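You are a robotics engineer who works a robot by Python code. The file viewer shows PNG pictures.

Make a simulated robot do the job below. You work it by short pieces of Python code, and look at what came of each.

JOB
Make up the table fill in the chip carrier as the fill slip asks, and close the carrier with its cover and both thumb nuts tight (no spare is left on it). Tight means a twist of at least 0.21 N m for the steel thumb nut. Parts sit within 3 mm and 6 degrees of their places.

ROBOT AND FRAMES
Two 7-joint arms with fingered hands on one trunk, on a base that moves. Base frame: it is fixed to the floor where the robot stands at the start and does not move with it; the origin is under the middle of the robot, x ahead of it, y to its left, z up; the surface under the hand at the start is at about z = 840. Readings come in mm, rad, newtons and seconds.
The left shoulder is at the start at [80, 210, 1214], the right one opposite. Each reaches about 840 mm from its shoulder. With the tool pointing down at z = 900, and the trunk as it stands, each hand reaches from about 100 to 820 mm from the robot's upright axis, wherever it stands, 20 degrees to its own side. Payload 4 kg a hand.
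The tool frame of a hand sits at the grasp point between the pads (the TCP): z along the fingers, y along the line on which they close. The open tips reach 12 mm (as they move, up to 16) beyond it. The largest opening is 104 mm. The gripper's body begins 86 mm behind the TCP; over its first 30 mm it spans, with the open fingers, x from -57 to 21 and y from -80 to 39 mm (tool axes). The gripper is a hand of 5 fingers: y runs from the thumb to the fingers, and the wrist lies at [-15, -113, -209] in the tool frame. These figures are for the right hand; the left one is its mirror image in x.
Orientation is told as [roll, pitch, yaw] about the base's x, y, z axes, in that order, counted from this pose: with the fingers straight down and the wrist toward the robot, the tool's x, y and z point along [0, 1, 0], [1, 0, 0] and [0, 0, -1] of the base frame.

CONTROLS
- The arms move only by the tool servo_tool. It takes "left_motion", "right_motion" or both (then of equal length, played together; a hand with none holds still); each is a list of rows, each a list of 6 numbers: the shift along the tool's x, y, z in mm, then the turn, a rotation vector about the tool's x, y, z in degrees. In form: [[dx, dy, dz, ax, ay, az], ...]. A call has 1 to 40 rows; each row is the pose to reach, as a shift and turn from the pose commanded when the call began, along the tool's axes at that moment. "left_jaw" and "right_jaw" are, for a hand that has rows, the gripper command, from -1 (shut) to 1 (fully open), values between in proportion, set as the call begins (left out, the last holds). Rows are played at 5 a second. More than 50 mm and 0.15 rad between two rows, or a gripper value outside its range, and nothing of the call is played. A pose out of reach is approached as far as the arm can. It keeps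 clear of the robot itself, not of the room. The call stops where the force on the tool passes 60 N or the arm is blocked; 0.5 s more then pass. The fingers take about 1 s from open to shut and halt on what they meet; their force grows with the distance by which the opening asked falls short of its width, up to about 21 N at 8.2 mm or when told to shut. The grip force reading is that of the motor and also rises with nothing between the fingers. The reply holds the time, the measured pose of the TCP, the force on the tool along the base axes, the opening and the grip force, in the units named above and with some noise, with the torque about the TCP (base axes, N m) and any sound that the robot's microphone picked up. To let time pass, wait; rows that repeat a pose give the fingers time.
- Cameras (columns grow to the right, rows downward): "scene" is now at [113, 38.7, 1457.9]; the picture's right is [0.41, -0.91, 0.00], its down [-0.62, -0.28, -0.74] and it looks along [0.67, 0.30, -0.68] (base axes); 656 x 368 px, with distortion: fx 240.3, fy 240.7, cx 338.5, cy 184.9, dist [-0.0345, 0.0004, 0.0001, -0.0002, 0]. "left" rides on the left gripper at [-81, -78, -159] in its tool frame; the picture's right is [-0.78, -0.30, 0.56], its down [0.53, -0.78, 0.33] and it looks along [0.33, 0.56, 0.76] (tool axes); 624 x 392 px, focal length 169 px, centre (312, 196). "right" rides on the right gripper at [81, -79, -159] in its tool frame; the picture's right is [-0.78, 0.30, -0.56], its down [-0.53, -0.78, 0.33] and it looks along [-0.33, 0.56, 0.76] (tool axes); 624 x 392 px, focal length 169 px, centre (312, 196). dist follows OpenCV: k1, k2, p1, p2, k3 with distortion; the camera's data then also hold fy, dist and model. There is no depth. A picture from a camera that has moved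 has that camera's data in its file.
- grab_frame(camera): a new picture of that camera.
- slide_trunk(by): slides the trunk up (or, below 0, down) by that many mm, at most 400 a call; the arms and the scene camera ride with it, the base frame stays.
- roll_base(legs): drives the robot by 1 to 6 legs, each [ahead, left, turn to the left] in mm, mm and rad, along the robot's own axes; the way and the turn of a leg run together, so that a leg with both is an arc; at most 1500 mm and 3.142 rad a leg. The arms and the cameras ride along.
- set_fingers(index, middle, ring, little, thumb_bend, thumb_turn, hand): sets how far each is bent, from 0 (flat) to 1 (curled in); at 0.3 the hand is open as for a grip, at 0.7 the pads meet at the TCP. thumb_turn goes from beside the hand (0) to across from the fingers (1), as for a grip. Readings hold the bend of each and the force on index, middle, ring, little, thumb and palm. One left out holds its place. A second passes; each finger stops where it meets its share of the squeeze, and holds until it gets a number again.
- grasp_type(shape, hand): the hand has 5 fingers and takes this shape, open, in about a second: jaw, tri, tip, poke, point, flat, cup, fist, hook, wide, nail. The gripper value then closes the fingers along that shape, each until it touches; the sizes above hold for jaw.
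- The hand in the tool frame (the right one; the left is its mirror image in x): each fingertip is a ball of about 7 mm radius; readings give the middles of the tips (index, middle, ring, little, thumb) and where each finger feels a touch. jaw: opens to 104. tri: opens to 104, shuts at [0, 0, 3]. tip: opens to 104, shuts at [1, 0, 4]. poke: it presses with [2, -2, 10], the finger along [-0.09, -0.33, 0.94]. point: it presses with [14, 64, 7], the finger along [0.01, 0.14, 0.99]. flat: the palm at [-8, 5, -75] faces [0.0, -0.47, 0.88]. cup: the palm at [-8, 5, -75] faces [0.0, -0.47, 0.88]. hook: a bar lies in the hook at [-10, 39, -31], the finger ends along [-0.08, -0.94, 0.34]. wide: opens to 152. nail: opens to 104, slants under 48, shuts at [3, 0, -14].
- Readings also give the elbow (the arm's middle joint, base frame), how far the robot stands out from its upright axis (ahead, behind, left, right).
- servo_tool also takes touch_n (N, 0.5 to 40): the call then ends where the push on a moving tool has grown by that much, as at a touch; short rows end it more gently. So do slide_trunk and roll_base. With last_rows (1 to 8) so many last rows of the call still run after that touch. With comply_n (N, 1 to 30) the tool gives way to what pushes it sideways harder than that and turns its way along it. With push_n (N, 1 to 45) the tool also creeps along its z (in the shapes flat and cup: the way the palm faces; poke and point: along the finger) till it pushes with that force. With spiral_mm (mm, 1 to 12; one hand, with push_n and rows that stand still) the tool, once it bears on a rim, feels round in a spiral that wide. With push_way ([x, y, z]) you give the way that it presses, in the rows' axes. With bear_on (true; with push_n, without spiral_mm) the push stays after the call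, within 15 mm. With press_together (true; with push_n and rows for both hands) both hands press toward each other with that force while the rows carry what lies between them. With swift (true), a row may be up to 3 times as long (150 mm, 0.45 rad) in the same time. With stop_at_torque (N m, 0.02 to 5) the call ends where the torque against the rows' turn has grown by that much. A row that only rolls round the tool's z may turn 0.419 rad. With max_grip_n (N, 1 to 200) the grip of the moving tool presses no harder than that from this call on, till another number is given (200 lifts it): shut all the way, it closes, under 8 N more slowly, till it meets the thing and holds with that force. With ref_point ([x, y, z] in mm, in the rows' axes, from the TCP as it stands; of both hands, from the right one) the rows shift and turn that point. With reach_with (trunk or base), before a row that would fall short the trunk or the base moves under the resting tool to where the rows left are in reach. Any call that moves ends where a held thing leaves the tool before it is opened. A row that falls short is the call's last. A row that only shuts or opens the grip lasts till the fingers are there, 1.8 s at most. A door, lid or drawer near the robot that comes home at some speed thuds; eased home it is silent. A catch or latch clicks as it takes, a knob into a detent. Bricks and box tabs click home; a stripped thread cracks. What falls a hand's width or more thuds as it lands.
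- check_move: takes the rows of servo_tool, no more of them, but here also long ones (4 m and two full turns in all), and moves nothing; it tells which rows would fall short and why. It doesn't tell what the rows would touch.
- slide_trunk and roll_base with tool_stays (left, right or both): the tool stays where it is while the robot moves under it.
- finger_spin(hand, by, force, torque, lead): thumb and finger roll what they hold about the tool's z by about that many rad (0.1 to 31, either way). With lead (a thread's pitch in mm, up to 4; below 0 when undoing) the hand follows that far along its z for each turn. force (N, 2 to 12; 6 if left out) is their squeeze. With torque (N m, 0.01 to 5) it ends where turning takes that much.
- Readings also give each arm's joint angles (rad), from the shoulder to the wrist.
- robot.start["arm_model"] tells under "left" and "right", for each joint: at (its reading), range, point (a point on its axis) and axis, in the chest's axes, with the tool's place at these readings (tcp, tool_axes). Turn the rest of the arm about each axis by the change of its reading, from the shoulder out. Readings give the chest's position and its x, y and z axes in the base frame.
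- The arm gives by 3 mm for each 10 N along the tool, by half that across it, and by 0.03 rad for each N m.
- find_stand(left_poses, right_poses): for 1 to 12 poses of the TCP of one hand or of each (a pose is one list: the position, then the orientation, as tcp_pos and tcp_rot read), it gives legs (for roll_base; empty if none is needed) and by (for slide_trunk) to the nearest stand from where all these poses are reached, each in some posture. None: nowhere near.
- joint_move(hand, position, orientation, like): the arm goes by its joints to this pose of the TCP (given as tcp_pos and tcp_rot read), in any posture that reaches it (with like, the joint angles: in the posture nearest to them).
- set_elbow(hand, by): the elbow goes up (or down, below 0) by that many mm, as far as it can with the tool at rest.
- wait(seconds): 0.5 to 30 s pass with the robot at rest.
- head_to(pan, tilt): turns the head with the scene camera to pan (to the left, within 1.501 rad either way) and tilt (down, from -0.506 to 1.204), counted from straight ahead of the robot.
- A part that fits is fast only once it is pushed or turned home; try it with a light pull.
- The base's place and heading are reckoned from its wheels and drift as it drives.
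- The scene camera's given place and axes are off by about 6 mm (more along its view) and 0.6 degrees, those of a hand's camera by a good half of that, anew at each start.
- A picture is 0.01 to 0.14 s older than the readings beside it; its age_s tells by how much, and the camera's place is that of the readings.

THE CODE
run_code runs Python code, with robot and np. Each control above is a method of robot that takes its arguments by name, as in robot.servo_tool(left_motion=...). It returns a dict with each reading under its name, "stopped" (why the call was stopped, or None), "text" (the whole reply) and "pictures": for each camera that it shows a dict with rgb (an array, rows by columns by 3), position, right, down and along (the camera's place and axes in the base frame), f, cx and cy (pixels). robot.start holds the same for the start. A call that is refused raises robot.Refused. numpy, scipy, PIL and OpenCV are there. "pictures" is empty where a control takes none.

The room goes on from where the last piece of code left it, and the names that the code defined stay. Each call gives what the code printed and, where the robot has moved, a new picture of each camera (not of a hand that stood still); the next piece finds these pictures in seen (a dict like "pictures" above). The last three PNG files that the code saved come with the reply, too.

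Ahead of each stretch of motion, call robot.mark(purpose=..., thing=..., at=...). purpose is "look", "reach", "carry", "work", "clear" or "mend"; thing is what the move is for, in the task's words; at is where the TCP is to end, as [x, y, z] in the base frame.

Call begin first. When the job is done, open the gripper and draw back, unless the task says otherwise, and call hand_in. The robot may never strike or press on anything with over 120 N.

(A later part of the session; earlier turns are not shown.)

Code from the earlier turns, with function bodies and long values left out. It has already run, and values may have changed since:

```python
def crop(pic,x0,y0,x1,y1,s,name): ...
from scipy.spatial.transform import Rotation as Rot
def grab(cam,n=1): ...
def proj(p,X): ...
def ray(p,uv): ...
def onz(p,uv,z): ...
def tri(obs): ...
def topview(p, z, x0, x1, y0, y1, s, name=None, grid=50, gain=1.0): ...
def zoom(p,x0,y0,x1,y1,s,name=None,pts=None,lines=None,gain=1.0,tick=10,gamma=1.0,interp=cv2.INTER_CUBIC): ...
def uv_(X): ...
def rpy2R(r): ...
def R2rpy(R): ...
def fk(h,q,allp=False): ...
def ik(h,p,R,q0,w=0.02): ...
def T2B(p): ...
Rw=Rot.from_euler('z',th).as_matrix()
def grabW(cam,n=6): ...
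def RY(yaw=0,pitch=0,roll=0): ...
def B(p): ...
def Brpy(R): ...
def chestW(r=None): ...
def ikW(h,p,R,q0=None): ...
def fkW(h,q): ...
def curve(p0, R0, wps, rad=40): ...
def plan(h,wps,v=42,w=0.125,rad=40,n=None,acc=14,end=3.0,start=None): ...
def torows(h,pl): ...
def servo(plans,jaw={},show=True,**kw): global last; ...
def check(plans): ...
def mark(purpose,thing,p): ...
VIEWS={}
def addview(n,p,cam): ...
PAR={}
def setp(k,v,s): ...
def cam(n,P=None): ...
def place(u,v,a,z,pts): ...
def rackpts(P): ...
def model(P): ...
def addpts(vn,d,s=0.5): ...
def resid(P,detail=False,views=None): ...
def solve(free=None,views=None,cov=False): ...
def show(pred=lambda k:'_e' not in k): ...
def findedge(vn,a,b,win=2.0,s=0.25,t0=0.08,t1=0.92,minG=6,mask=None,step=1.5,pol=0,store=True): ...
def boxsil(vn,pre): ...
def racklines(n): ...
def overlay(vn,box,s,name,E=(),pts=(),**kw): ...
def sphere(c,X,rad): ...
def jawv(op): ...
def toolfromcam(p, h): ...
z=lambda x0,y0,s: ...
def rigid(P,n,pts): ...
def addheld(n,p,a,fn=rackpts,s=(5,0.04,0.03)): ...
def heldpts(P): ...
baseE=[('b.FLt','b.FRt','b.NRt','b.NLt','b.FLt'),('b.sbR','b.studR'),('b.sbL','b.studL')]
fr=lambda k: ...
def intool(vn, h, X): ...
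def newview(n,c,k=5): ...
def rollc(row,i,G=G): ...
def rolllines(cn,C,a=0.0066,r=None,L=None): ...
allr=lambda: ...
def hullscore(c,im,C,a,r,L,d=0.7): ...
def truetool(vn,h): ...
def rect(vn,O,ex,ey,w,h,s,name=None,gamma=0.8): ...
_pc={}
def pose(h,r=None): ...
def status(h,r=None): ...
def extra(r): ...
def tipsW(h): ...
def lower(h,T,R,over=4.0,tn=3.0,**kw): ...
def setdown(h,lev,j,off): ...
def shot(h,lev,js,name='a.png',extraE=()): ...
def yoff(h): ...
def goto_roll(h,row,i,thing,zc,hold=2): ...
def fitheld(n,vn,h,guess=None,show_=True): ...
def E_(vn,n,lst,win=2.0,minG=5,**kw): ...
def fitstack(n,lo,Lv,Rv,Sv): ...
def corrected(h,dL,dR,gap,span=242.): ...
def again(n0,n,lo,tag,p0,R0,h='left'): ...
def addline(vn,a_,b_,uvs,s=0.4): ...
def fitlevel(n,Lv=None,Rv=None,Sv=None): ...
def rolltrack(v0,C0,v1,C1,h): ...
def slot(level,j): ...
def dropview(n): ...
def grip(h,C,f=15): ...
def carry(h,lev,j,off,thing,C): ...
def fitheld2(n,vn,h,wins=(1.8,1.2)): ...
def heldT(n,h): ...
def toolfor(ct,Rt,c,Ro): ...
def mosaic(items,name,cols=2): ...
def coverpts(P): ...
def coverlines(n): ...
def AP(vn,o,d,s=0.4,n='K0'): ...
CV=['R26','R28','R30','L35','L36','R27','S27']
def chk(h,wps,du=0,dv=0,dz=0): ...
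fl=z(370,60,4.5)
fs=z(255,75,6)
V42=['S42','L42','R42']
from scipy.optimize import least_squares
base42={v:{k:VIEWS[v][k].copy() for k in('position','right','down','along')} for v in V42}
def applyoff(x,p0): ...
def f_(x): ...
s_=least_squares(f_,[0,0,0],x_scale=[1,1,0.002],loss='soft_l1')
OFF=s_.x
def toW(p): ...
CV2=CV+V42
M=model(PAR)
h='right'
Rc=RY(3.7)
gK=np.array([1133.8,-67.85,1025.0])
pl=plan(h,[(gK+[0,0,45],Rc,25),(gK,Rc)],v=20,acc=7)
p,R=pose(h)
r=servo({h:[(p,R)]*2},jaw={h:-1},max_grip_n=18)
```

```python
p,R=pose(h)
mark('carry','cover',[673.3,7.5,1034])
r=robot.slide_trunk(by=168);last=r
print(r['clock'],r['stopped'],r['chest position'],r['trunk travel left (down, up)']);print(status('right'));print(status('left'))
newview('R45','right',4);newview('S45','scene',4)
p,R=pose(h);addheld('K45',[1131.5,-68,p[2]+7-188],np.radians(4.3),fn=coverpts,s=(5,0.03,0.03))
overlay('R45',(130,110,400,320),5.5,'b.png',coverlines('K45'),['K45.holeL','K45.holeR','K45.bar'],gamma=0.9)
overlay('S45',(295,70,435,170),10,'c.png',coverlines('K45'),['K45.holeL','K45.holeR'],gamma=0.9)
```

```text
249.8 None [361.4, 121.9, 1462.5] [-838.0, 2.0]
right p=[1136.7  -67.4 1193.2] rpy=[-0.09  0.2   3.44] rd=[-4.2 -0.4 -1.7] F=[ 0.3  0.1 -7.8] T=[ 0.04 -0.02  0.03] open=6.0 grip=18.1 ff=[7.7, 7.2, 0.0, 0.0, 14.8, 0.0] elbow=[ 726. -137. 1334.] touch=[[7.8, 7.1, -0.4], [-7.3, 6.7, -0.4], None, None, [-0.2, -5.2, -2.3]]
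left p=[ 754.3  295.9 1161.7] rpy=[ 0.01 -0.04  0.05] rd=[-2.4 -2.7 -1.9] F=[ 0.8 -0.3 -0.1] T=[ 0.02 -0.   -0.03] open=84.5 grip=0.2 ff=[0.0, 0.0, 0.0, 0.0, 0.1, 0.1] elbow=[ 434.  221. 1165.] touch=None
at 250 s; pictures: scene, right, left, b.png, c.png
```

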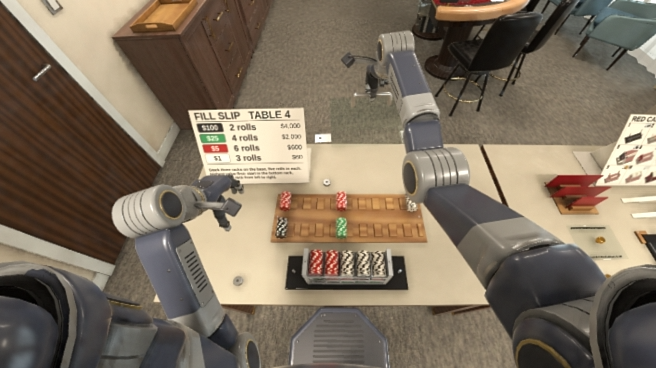

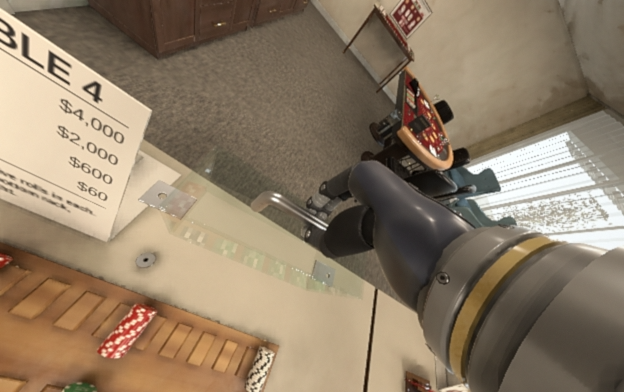

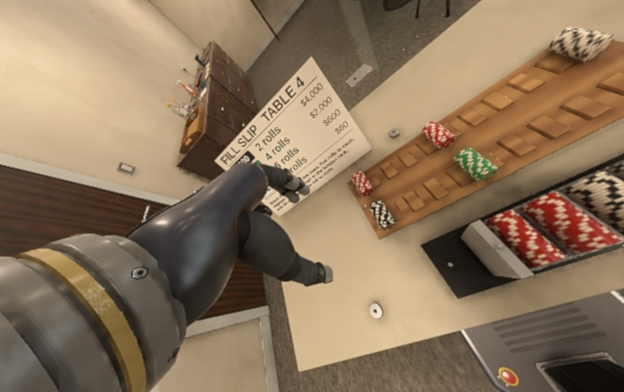

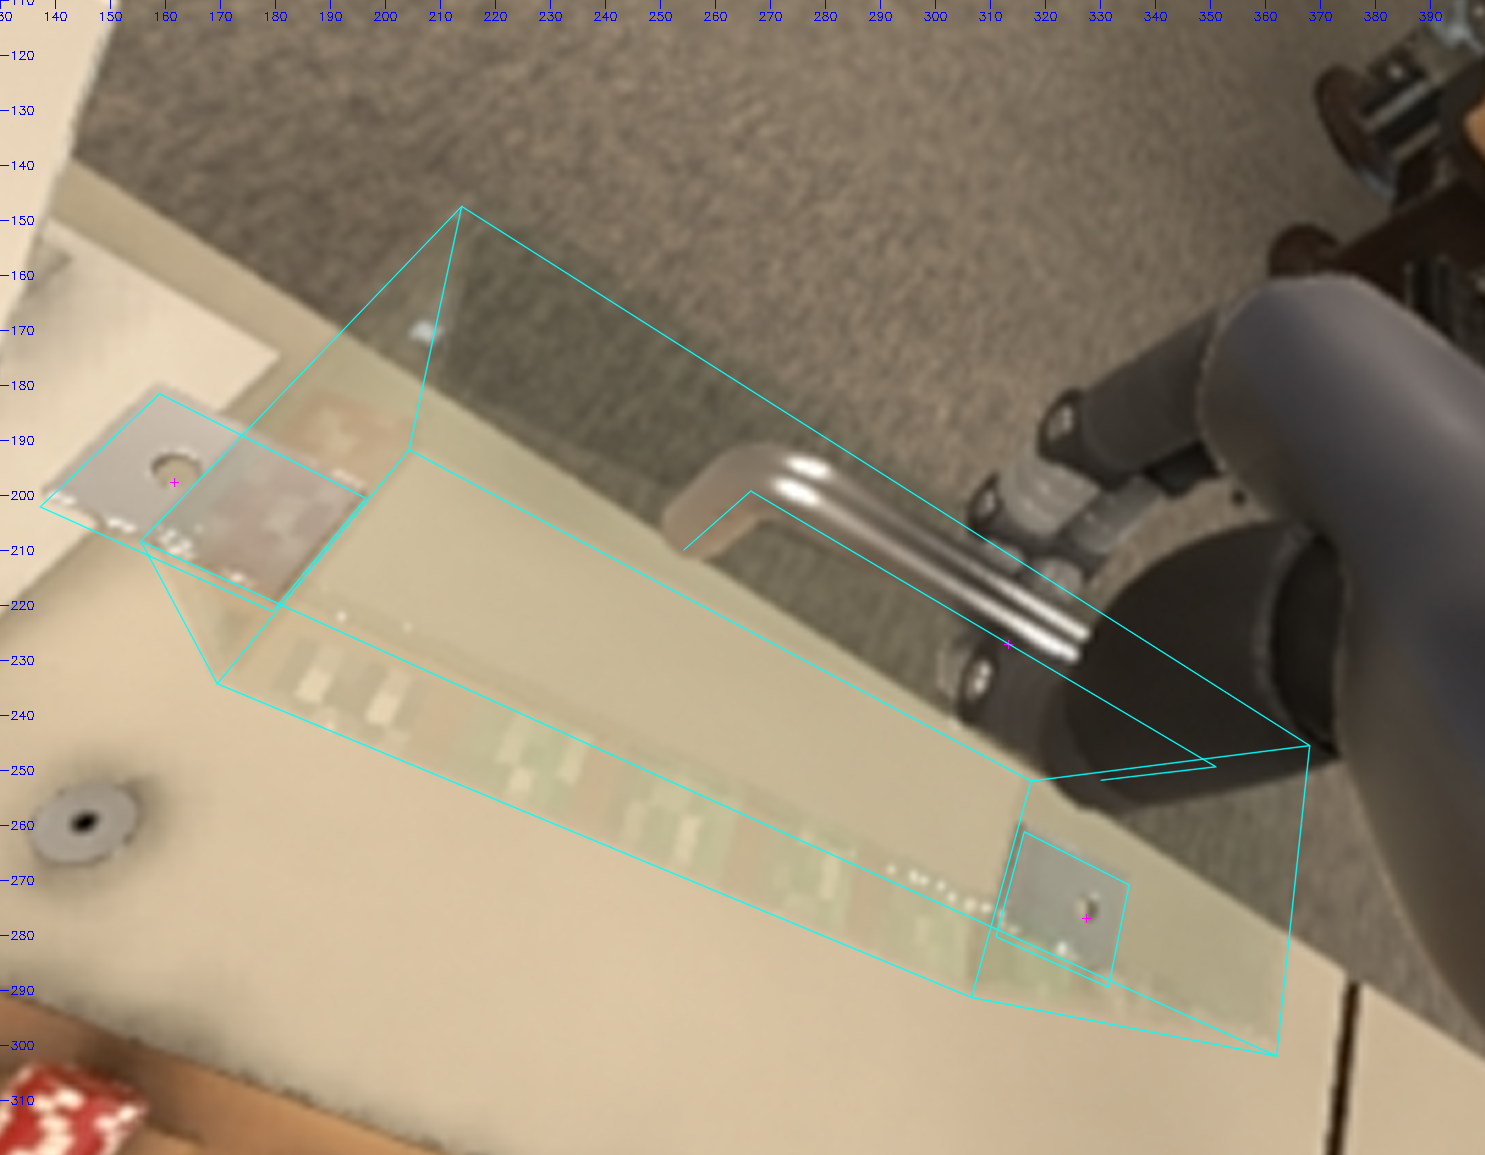

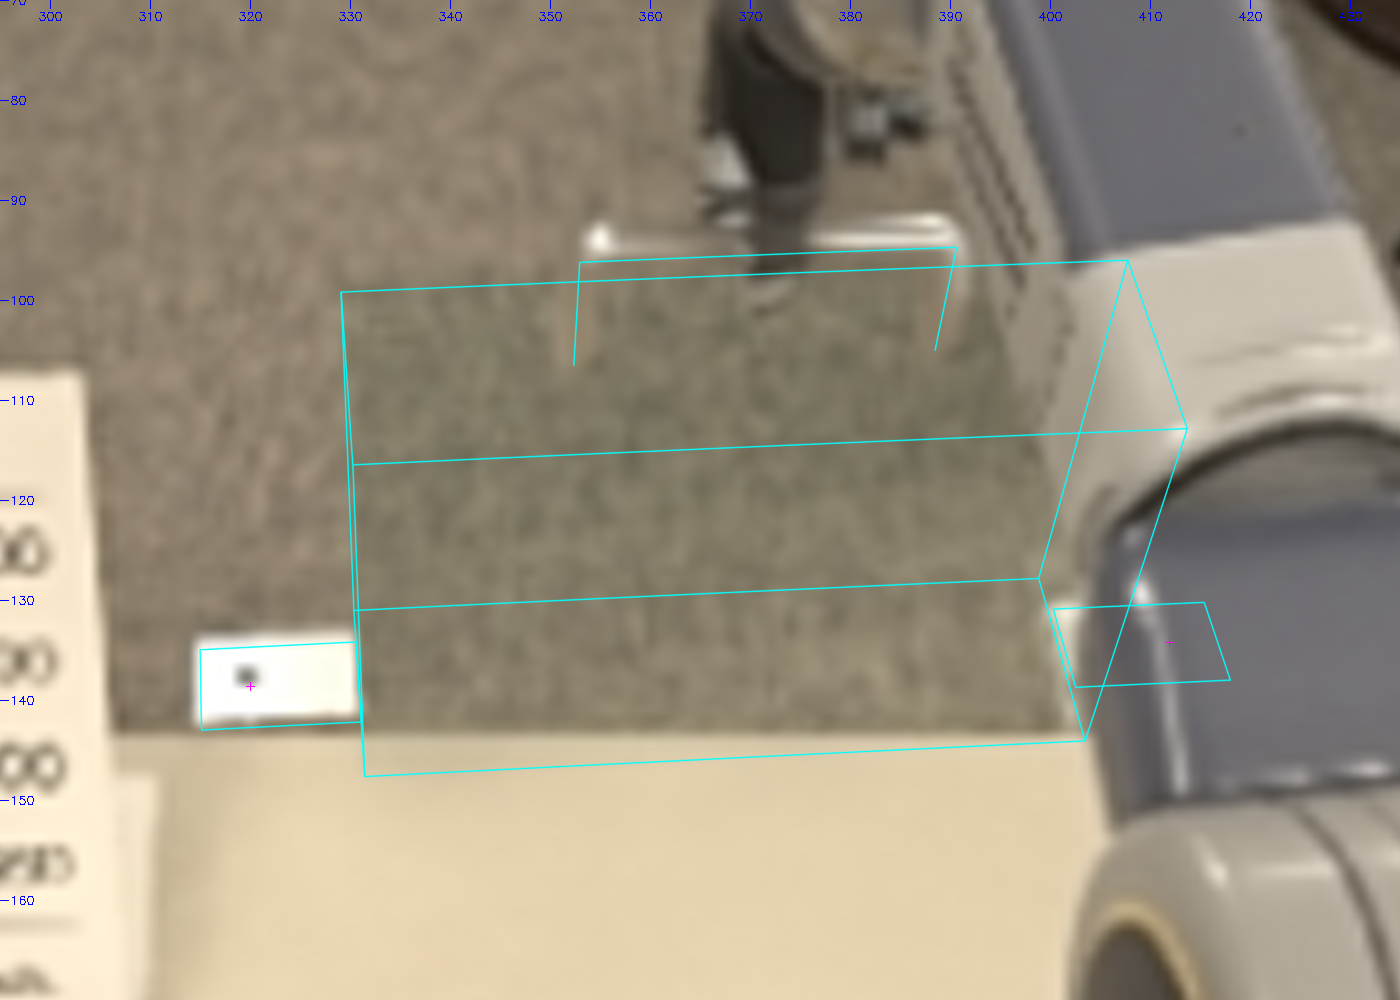

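```python
AP('R43',(130,110,5.5),dict(holeL=(190,466),LFto=(178,376),LNto=(63,487),LNti=(287,593),LFti=(381,485),holeR=(1085,913),RNti=(995,927),RNto=(1105,979)))
AP('R43',(130,110,5.5),dict(postL=(693,530),LNb=(231,665)),0.8)
addline('R43','K0.barL','K0.barR',[z(130,110,5.5)(*q) for q in[(830,507),(1070,659)]],0.5)
CV2=CV+V42+['R43']
solve(lambda k:k.startswith(('c_','K0_','n2_','n_h')+tuple(v+'_' for v in CV2 if v!='L35')),views=CV2);show(lambda k:k.startswith(('c_','K0_')))
AP('R45',(130,110,5.5),dict(holeL=(176,472),LFto=(159,383),LNto=(42,497),LNti=(276,601),LFti=(371,490),holeR=(1087,908),RFti=(1019,821),RFto=(1131,872)),n='K45')
AP('R45',(130,110,5.5),dict(postL=(692,523)),0.8,n='K45')
addline('R45','K45.barL','K45.barR',[z(130,110,5.5)(*q) for q in[(830,498),(1070,637)]],0.5)
AP('S45',(295,70,10),dict(holeL=(247,677)),n='K45')
solve(lambda k:k.startswith(('K45_','S45_')),views=['R45','S45']);show(lambda k:k.startswith('K45'))
M=model(PAR);print([intool('R45','right',M['K45.'+k]).round(1) for k in('bar','hbL','hbR')])
ctK,RtK=heldT('K45','right')
tp,Rh=toolfor(ctK,RtK,[673.2,7.5,1010.0],Rot.from_euler('z',0.35,degrees=True).as_matrix())
print(tp,np.degrees(R2rpy(Rh)))
p,R=pose('right')
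pl=plan('right',[(np.r_[900,-25,p[2]+3],RY(1.5),80),(np.r_[tp[0]+50,tp[1]-3,p[2]+3],Rh,30),(tp,Rh)],v=28,acc=4,end=2)
print(len(pl),check({'right':pl}))
overlay('R45',(130,110,400,320),5.5,'b.png',coverlines('K45'),['K45.holeL','K45.holeR','K45.bar'],gamma=0.9)
```

```text
c_w=42.79(0.74)  c_l=134.37(0.26)  c_h=147.69(0.66)  c_tz=5.23(0.58)  c_tw=20.46(0.18)  c_to=193.80(0.34)  c_hl=59.99(0.46)  c_hz=188.05(0.60)  c_hole=175.36(0.33)  K0_u=1133.47(0.68)  K0_v=-67.88(0.25)  K0_z=842.26(0.46)  K0_a=3.69(0.09)  K0_rx=0.00(0.05)  K0_ry=0.00(0.05)
K45_u=1134.65(0.31)  K45_v=-66.79(0.30)  K45_z=1012.94(0.73)  K45_a=4.62(0.11)  K45_rx=0.08(0.22)  K45_ry=1.24(0.19)
[array([ 0.6,  2. , -7.8]), array([176.4,  -5. , 179.7]), array([-174.2,    2.2,  180.7])]
[ 671.3     6.94 1190.23] [-0.15 -1.04 -0.82]
24 every row is in reach
right fingertips at the last pose, as now bent (base frame): [[652.0, 172.0, 1184.0], [655.0, 157.0, 1184.0], [644.0, 136.0, 1251.0], [646.0, 124.0, 1256.0], [637.0, 160.0, 1184.0]]
at 250 s; pictures: scene, b.png
```

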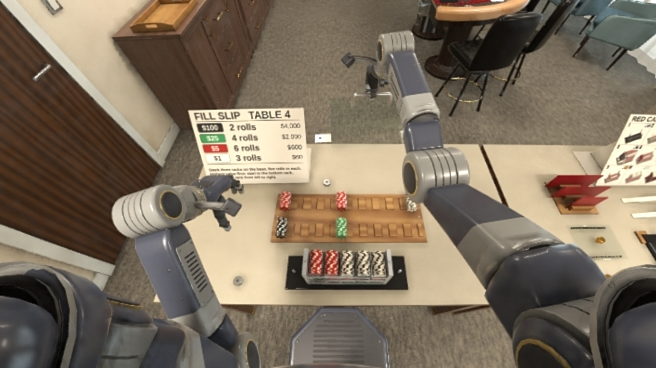

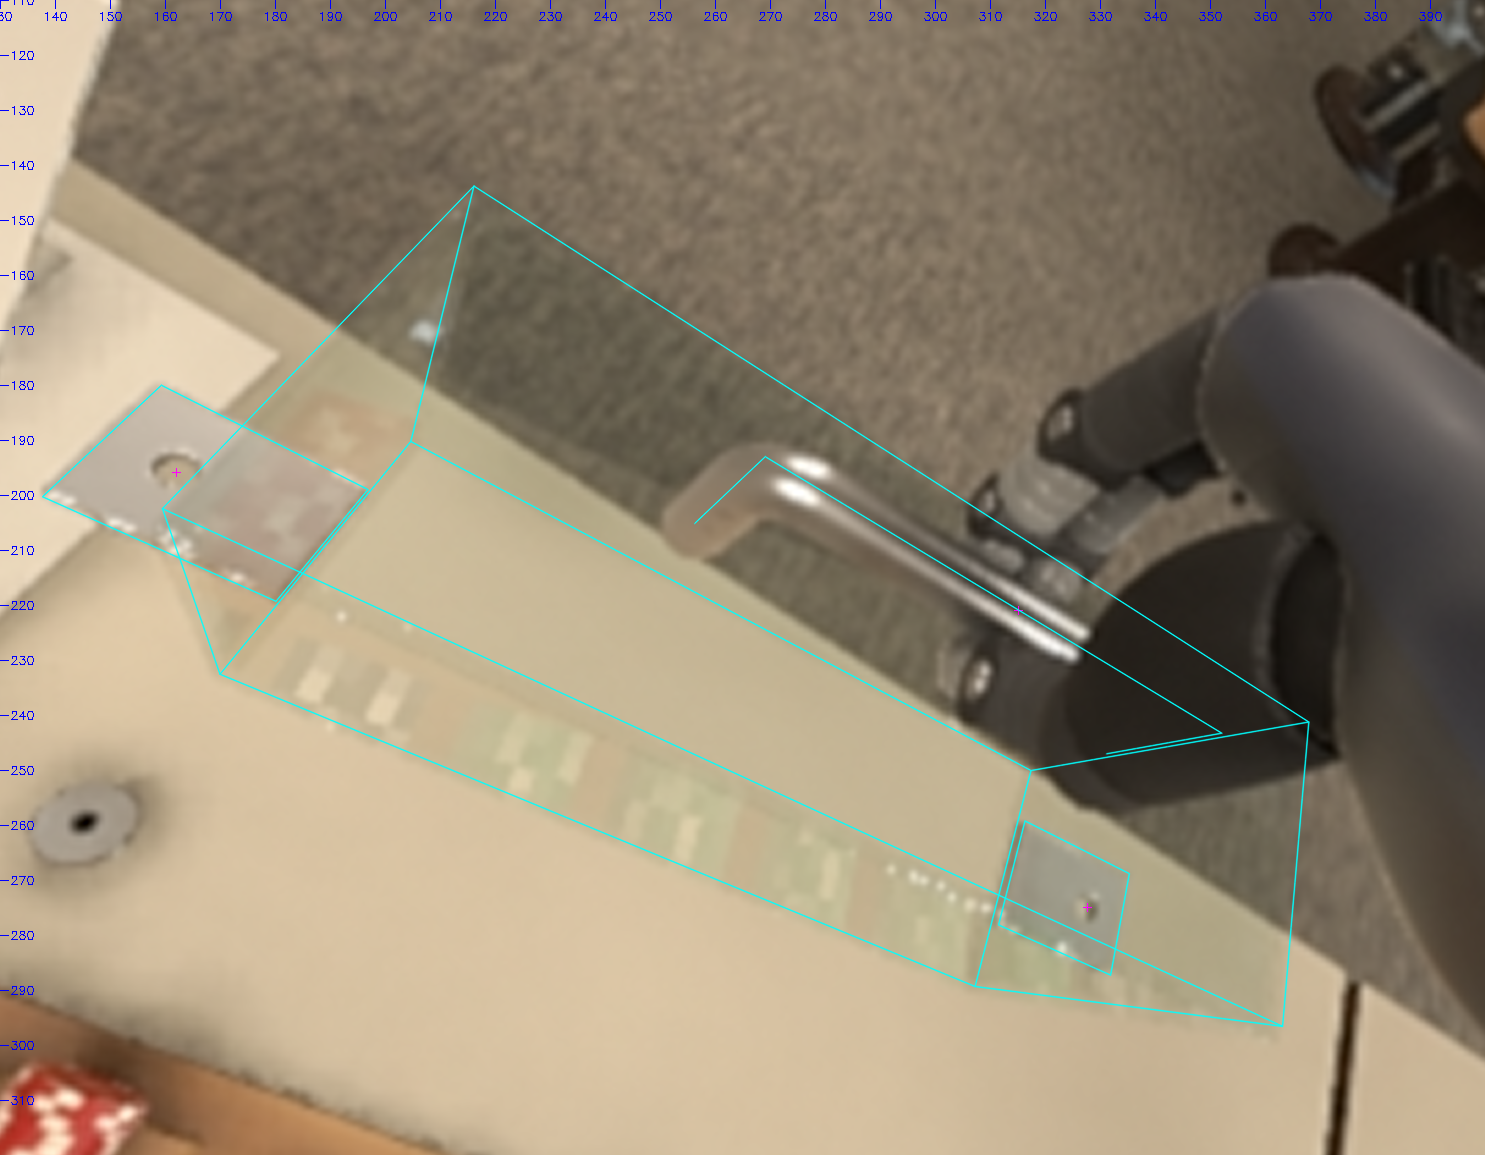

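```python
pl=plan('right',[(np.r_[1000,-56,p[2]+3],RY(2.5),60),(np.r_[tp[0]+60,tp[1]-4,p[2]+3],Rh,50),(tp,Rh)],v=30,acc=4,end=2)
r=servo({'right':pl})
print(r['right_joint angles'],r['chest position'])
newview('R46','right',4);newview('S46','scene',4);newview('L46','left',4)
def predK(n,ct,Rt,h='right'):
    p,R=pose(h);e=Rot.from_matrix(R@Rt).as_euler('xyz')
    addheld(n,p+R@ct,e[2],fn=coverpts,s=(4,0.02,0.02));setp(n+'_rx',e[0],0.02);setp(n+'_ry',e[1],0.02)
predK('K46',ctK,RtK)
overlay('R46',(120,110,400,330),5.5,'b.png',coverlines('K46')+racklines('H37'),['K46.holeL','K46.holeR'],gamma=0.9)
overlay('L46',(380,100,624,320),6,'a.png',coverlines('K46')+racklines('H37'),['K46.holeL','K46.holeR'],gamma=0.9)
overlay('S46',(265,200,435,310),9,'c.png',coverlines('K46'),['K46.holeL','K46.holeR'],gamma=0.9)
```

```text
t 255.6 rows 24 stopped None 
  right p=[ 669.3    3.  1187.1] rpy=[ 0.08 -1.25 -0.35] rd=[-3.7  0.4  0.3] F=[ 0.4 -0.5 -7.4] T=[0.02 0.01 0.01] open=5.3 grip=17.8 ff=[6.9, 6.8, 0.0, 0.0, 13.1, 0.1] elbow=[ 461. -184. 1162.] touch=[[7.7, 7.2, -2.5], [-8.5, 5.6, -1.2], None, None, [-0.5, -4.4, -2.6]]
[-0.691, 0.059, -0.391, 2.328, -0.614, -1.962, 0.735] [358.7, 120.6, 1462.0]
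at 256 s; pictures: scene, right, b.png, a.png, c.png
```

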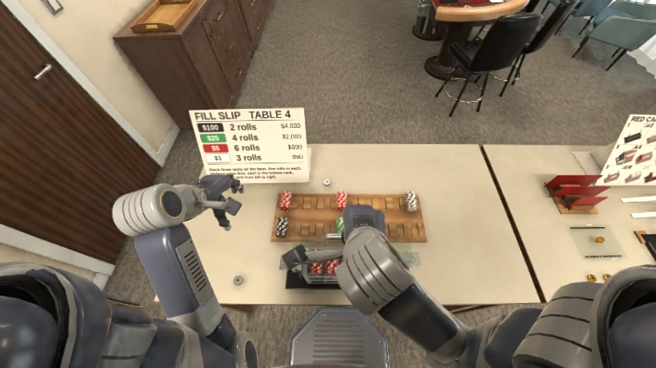

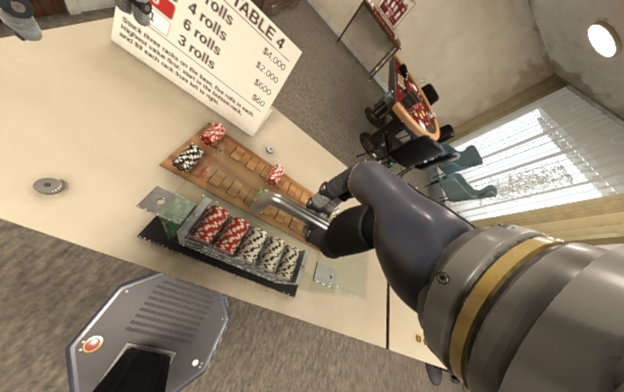

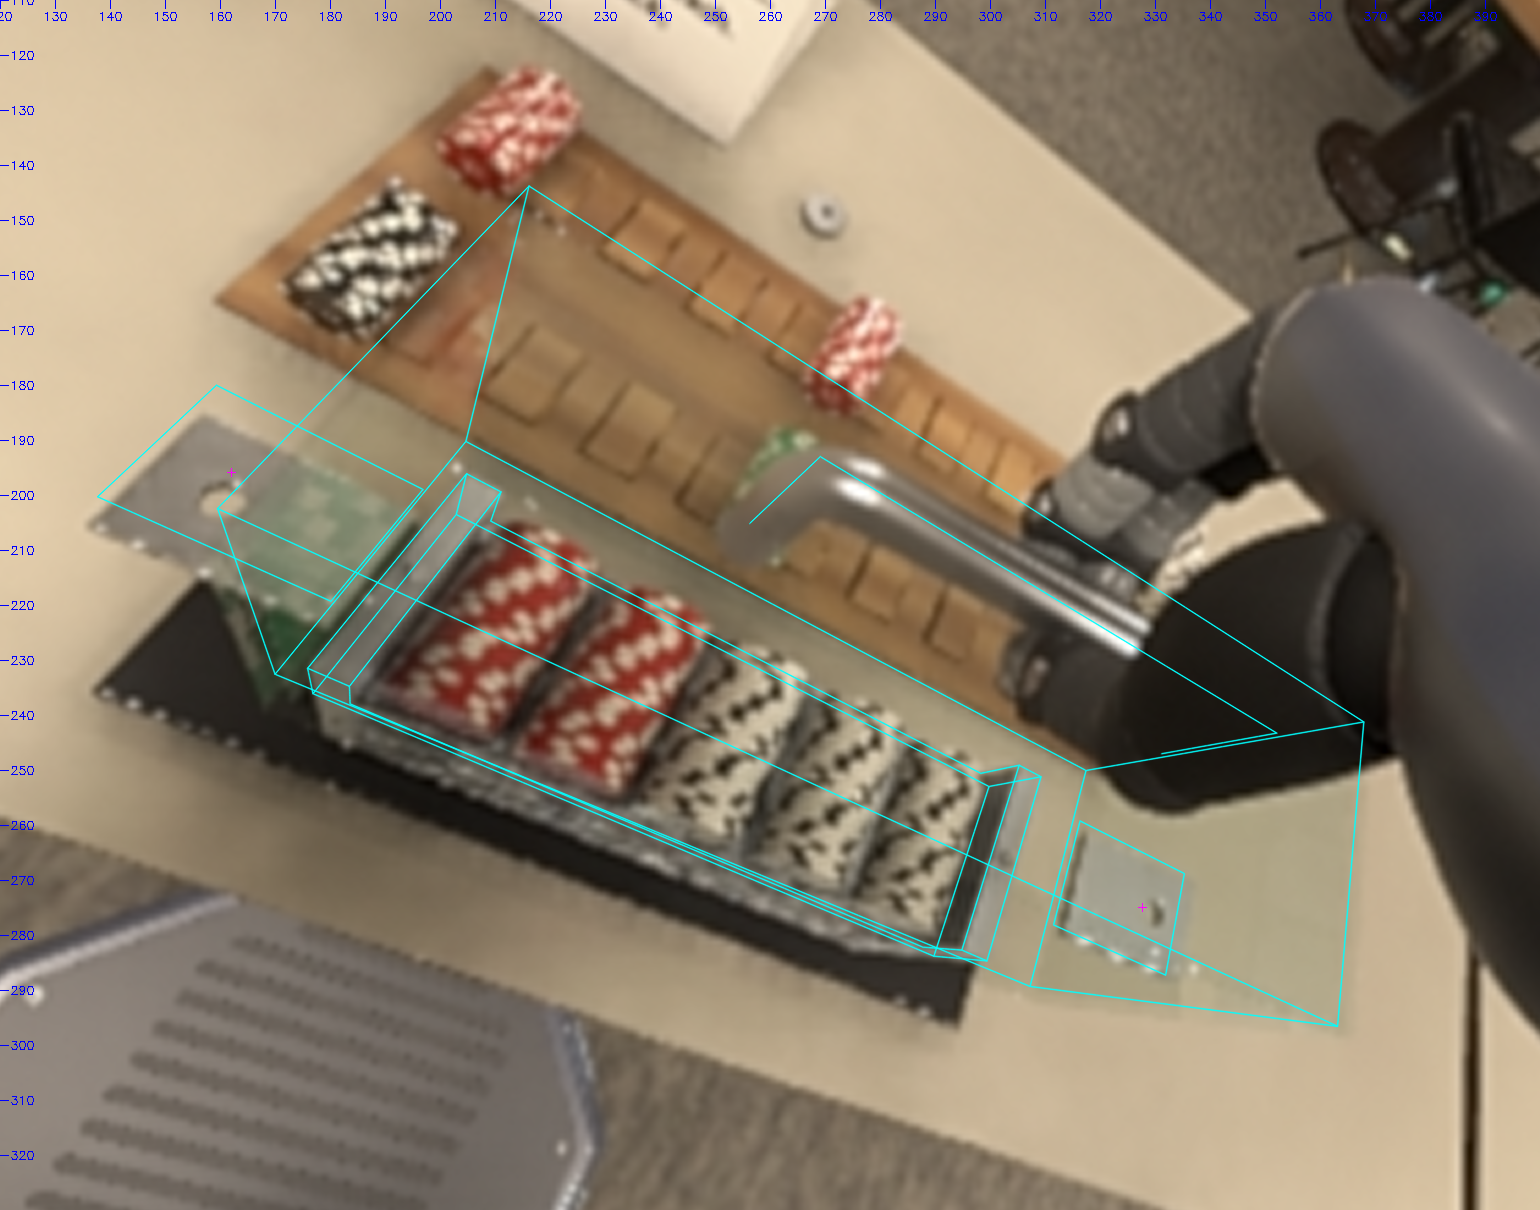

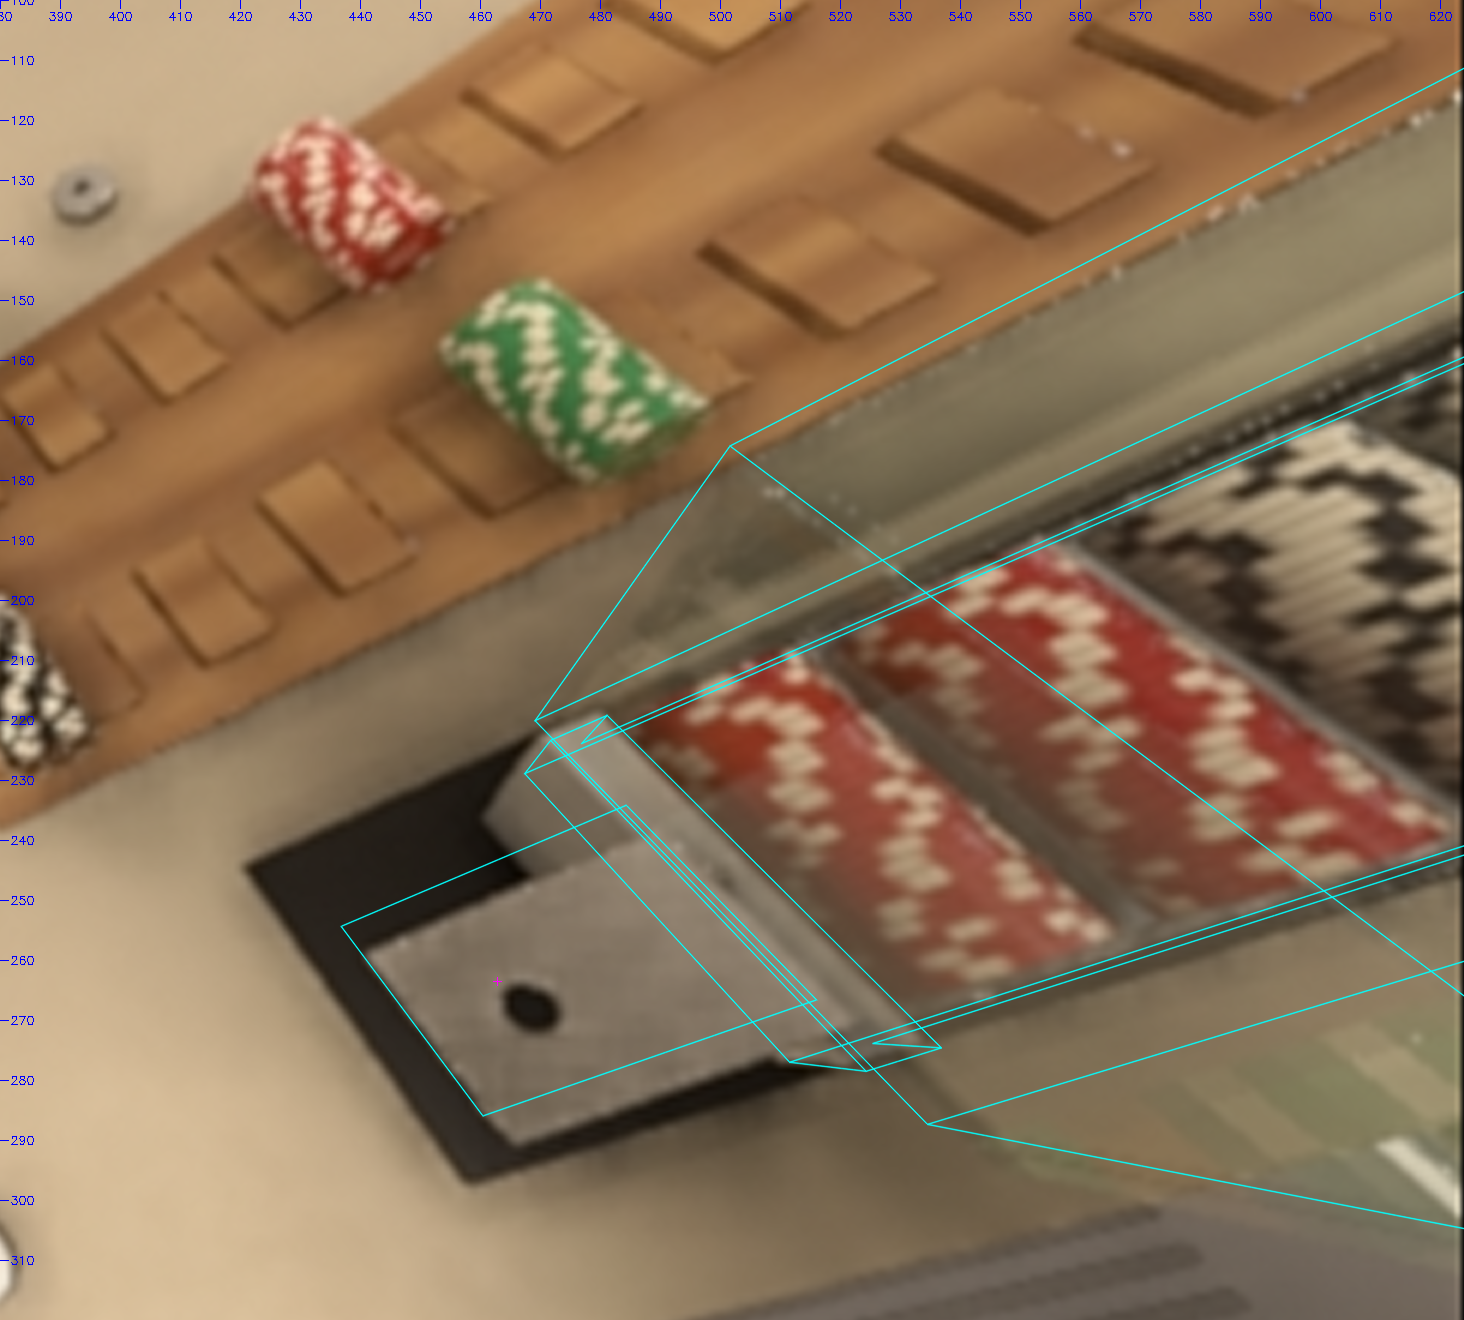

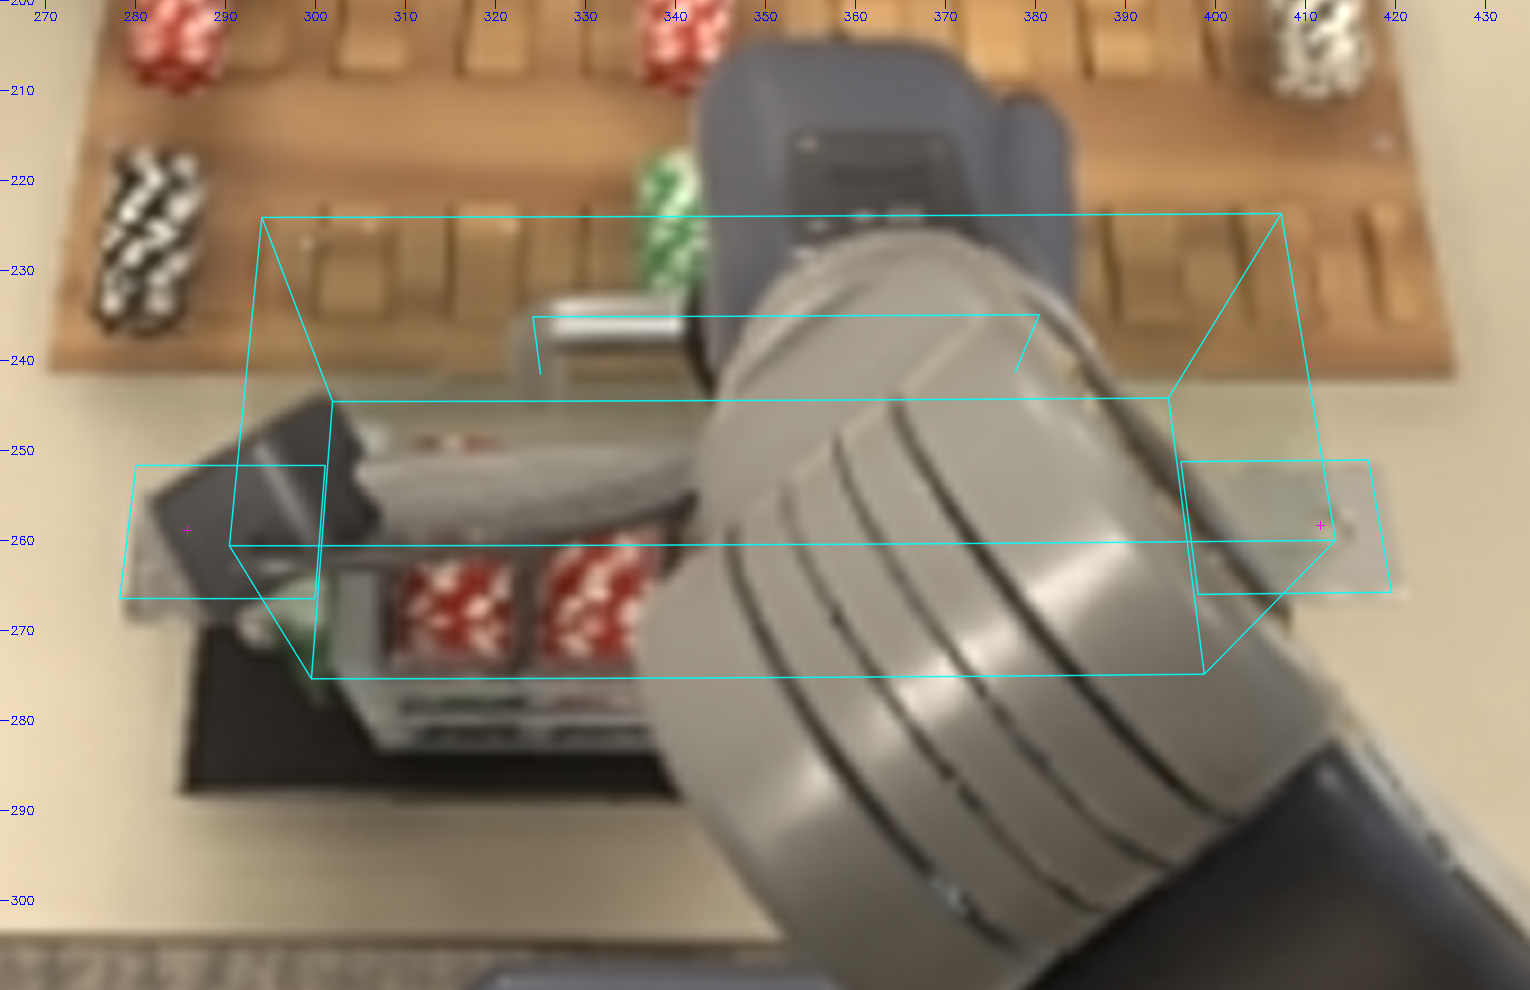

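```python
def APs(vn,o,d,s=0.4):
    f=z(*o);addpts(vn,{k:f(*v) for k,v in d.items()},s)
AP('R46',(120,110,5.5),dict(holeL=(223,500),LFto=(203,414),LNto=(86,525),LNti=(324,621),LFti=(417,515),holeR=(1152,913),RFti=(1083,829),RNti=(1061,932)),n='K46')
AP('R46',(120,110,5.5),dict(postL=(745,534)),0.8,n='K46')
addline('R46','K46.barL','K46.barR',[z(120,110,5.5)(*q) for q in[(880,500),(1125,640)]],0.5)
APs('R46',(120,110,5.5),{'H37.LFot':(466,473),'H37.LFit':(500,491),'H37.RFot':(1042,776),'H37.RFit':(1018,765),'b.NLt':(92,692),'b.NRt':(958,1028),'n2':(825,213)},0.5)
AP('L46',(380,100,6),dict(holeL=(531,1008),LFto=(367,952),LNto=(515,1146),LFti=(665,828),LNti=(857,1025)),n='K46')
AP('L46',(380,100,6),dict(LFt=(735,464)),1.0,n='K46')
APs('L46',(380,100,6),{'b.FLt':(244,866),'b.NLt':(470,1186),'H6.LFob':(482,819),'H37.LFit':(598,713),'n2':(82,187)},0.5)
AP('S46',(265,200,9),dict(LNto=(124,619),RNto=(1407,595),holeR=(1343,530)),0.5,n='K46')
APs('S46',(265,200,9),{'b.NLb':(179,795)},0.5)
def refineK(n,Rv,Lv,Sv=None,wins=(1.5,)):
    vs=[v for v in(Rv,Lv,Sv) if v]
    fr=lambda k:k.startswith(tuple([n+'_']+[v+'_' for v in vs]))
    solve(fr,views=vs)
    for win in wins:
        E_(Rv,n,[('LFto','LNto'),('LFto','LFti',0.1,0.9),('RFto','RFti'),('RFto','RNto')],win,minG=4,s=0.35)
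        E_(Rv,'b',[('NLt','FLt',0.05,0.4),('NRt','FRt',0.03,0.25)],win,minG=20)
        E_(Lv,n,[('LFto','LNto'),('LFto','LFti',0.05,0.45),('LNto','LNti',0.1,0.7)],win,minG=10)
        E_(Lv,'b',[('FLt','NLt'),('FLt','FRt',0.01,0.12)],win,minG=20)
        if Sv: E_(Sv,'b',[('NLt','FLt',0.05,0.4),('NLb','NRb',0.02,0.4)],win,minG=20)
        solve(fr,views=vs)
    show(lambda k:k.startswith(n+'_'));M=model(PAR)
    dL=M[n+'.hbL']-M['b.sbL'];dR=M[n+'.hbR']-M['b.sbR'];print('hole-stud L',dL.round(1),'R',dR.round(1))
    for k,e in resid(PAR,True,vs).items():
        if (np.abs(e).max() if len(k)==2 else abs(e[0]))>0.75: print(k,e.round(1))
    print('in tool',[intool(Rv,'right',M[n+'.'+k]).round(1) for k in('bar','hbL','hbR')],'tool err',(truetool(Rv,'right')[0]-pose('right')[0]).round(1))
    return dL,dR
dL,dR=refineK('K46','R46','L46','S46')
overlay('R46',(120,150,380,320),6,'b.png',coverlines('K46'),['K46.holeL','K46.holeR'],gamma=0.9)
overlay('L46',(400,160,600,320),7,'a.png',coverlines('K46')+baseE,['K46.holeL','K46.holeR'],gamma=0.9)
```

```text
K46_u=666.45(0.32)  K46_v=1.95(0.22)  K46_z=1009.00(0.57)  K46_a=1.57(0.10)  K46_rx=-0.67(0.14)  K46_ry=1.10(0.15)
hole-stud L [-10.2  -5.4 153.7] R [ -3.2  -5.4 157.8]
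('R46', 'K46.LNti') [-0.1  1.1]
('L46', 'K46.holeL') [-0.8  0.1]
('L46', 'K46.LFti') [-1.9 -0. ]
('L46', 'K46.LFt') [-0.1  1.3]
('S46', 'K46.holeR') [-1.1 -0.4]
in tool [array([ 1.2,  1.1, -9.2]), array([173.6, -12.8, 181. ]), array([-176.9,   -0.3,  176.3])] tool err [-0.2  0.2  0.7]
at 256 s; pictures: b.png, a.png
```

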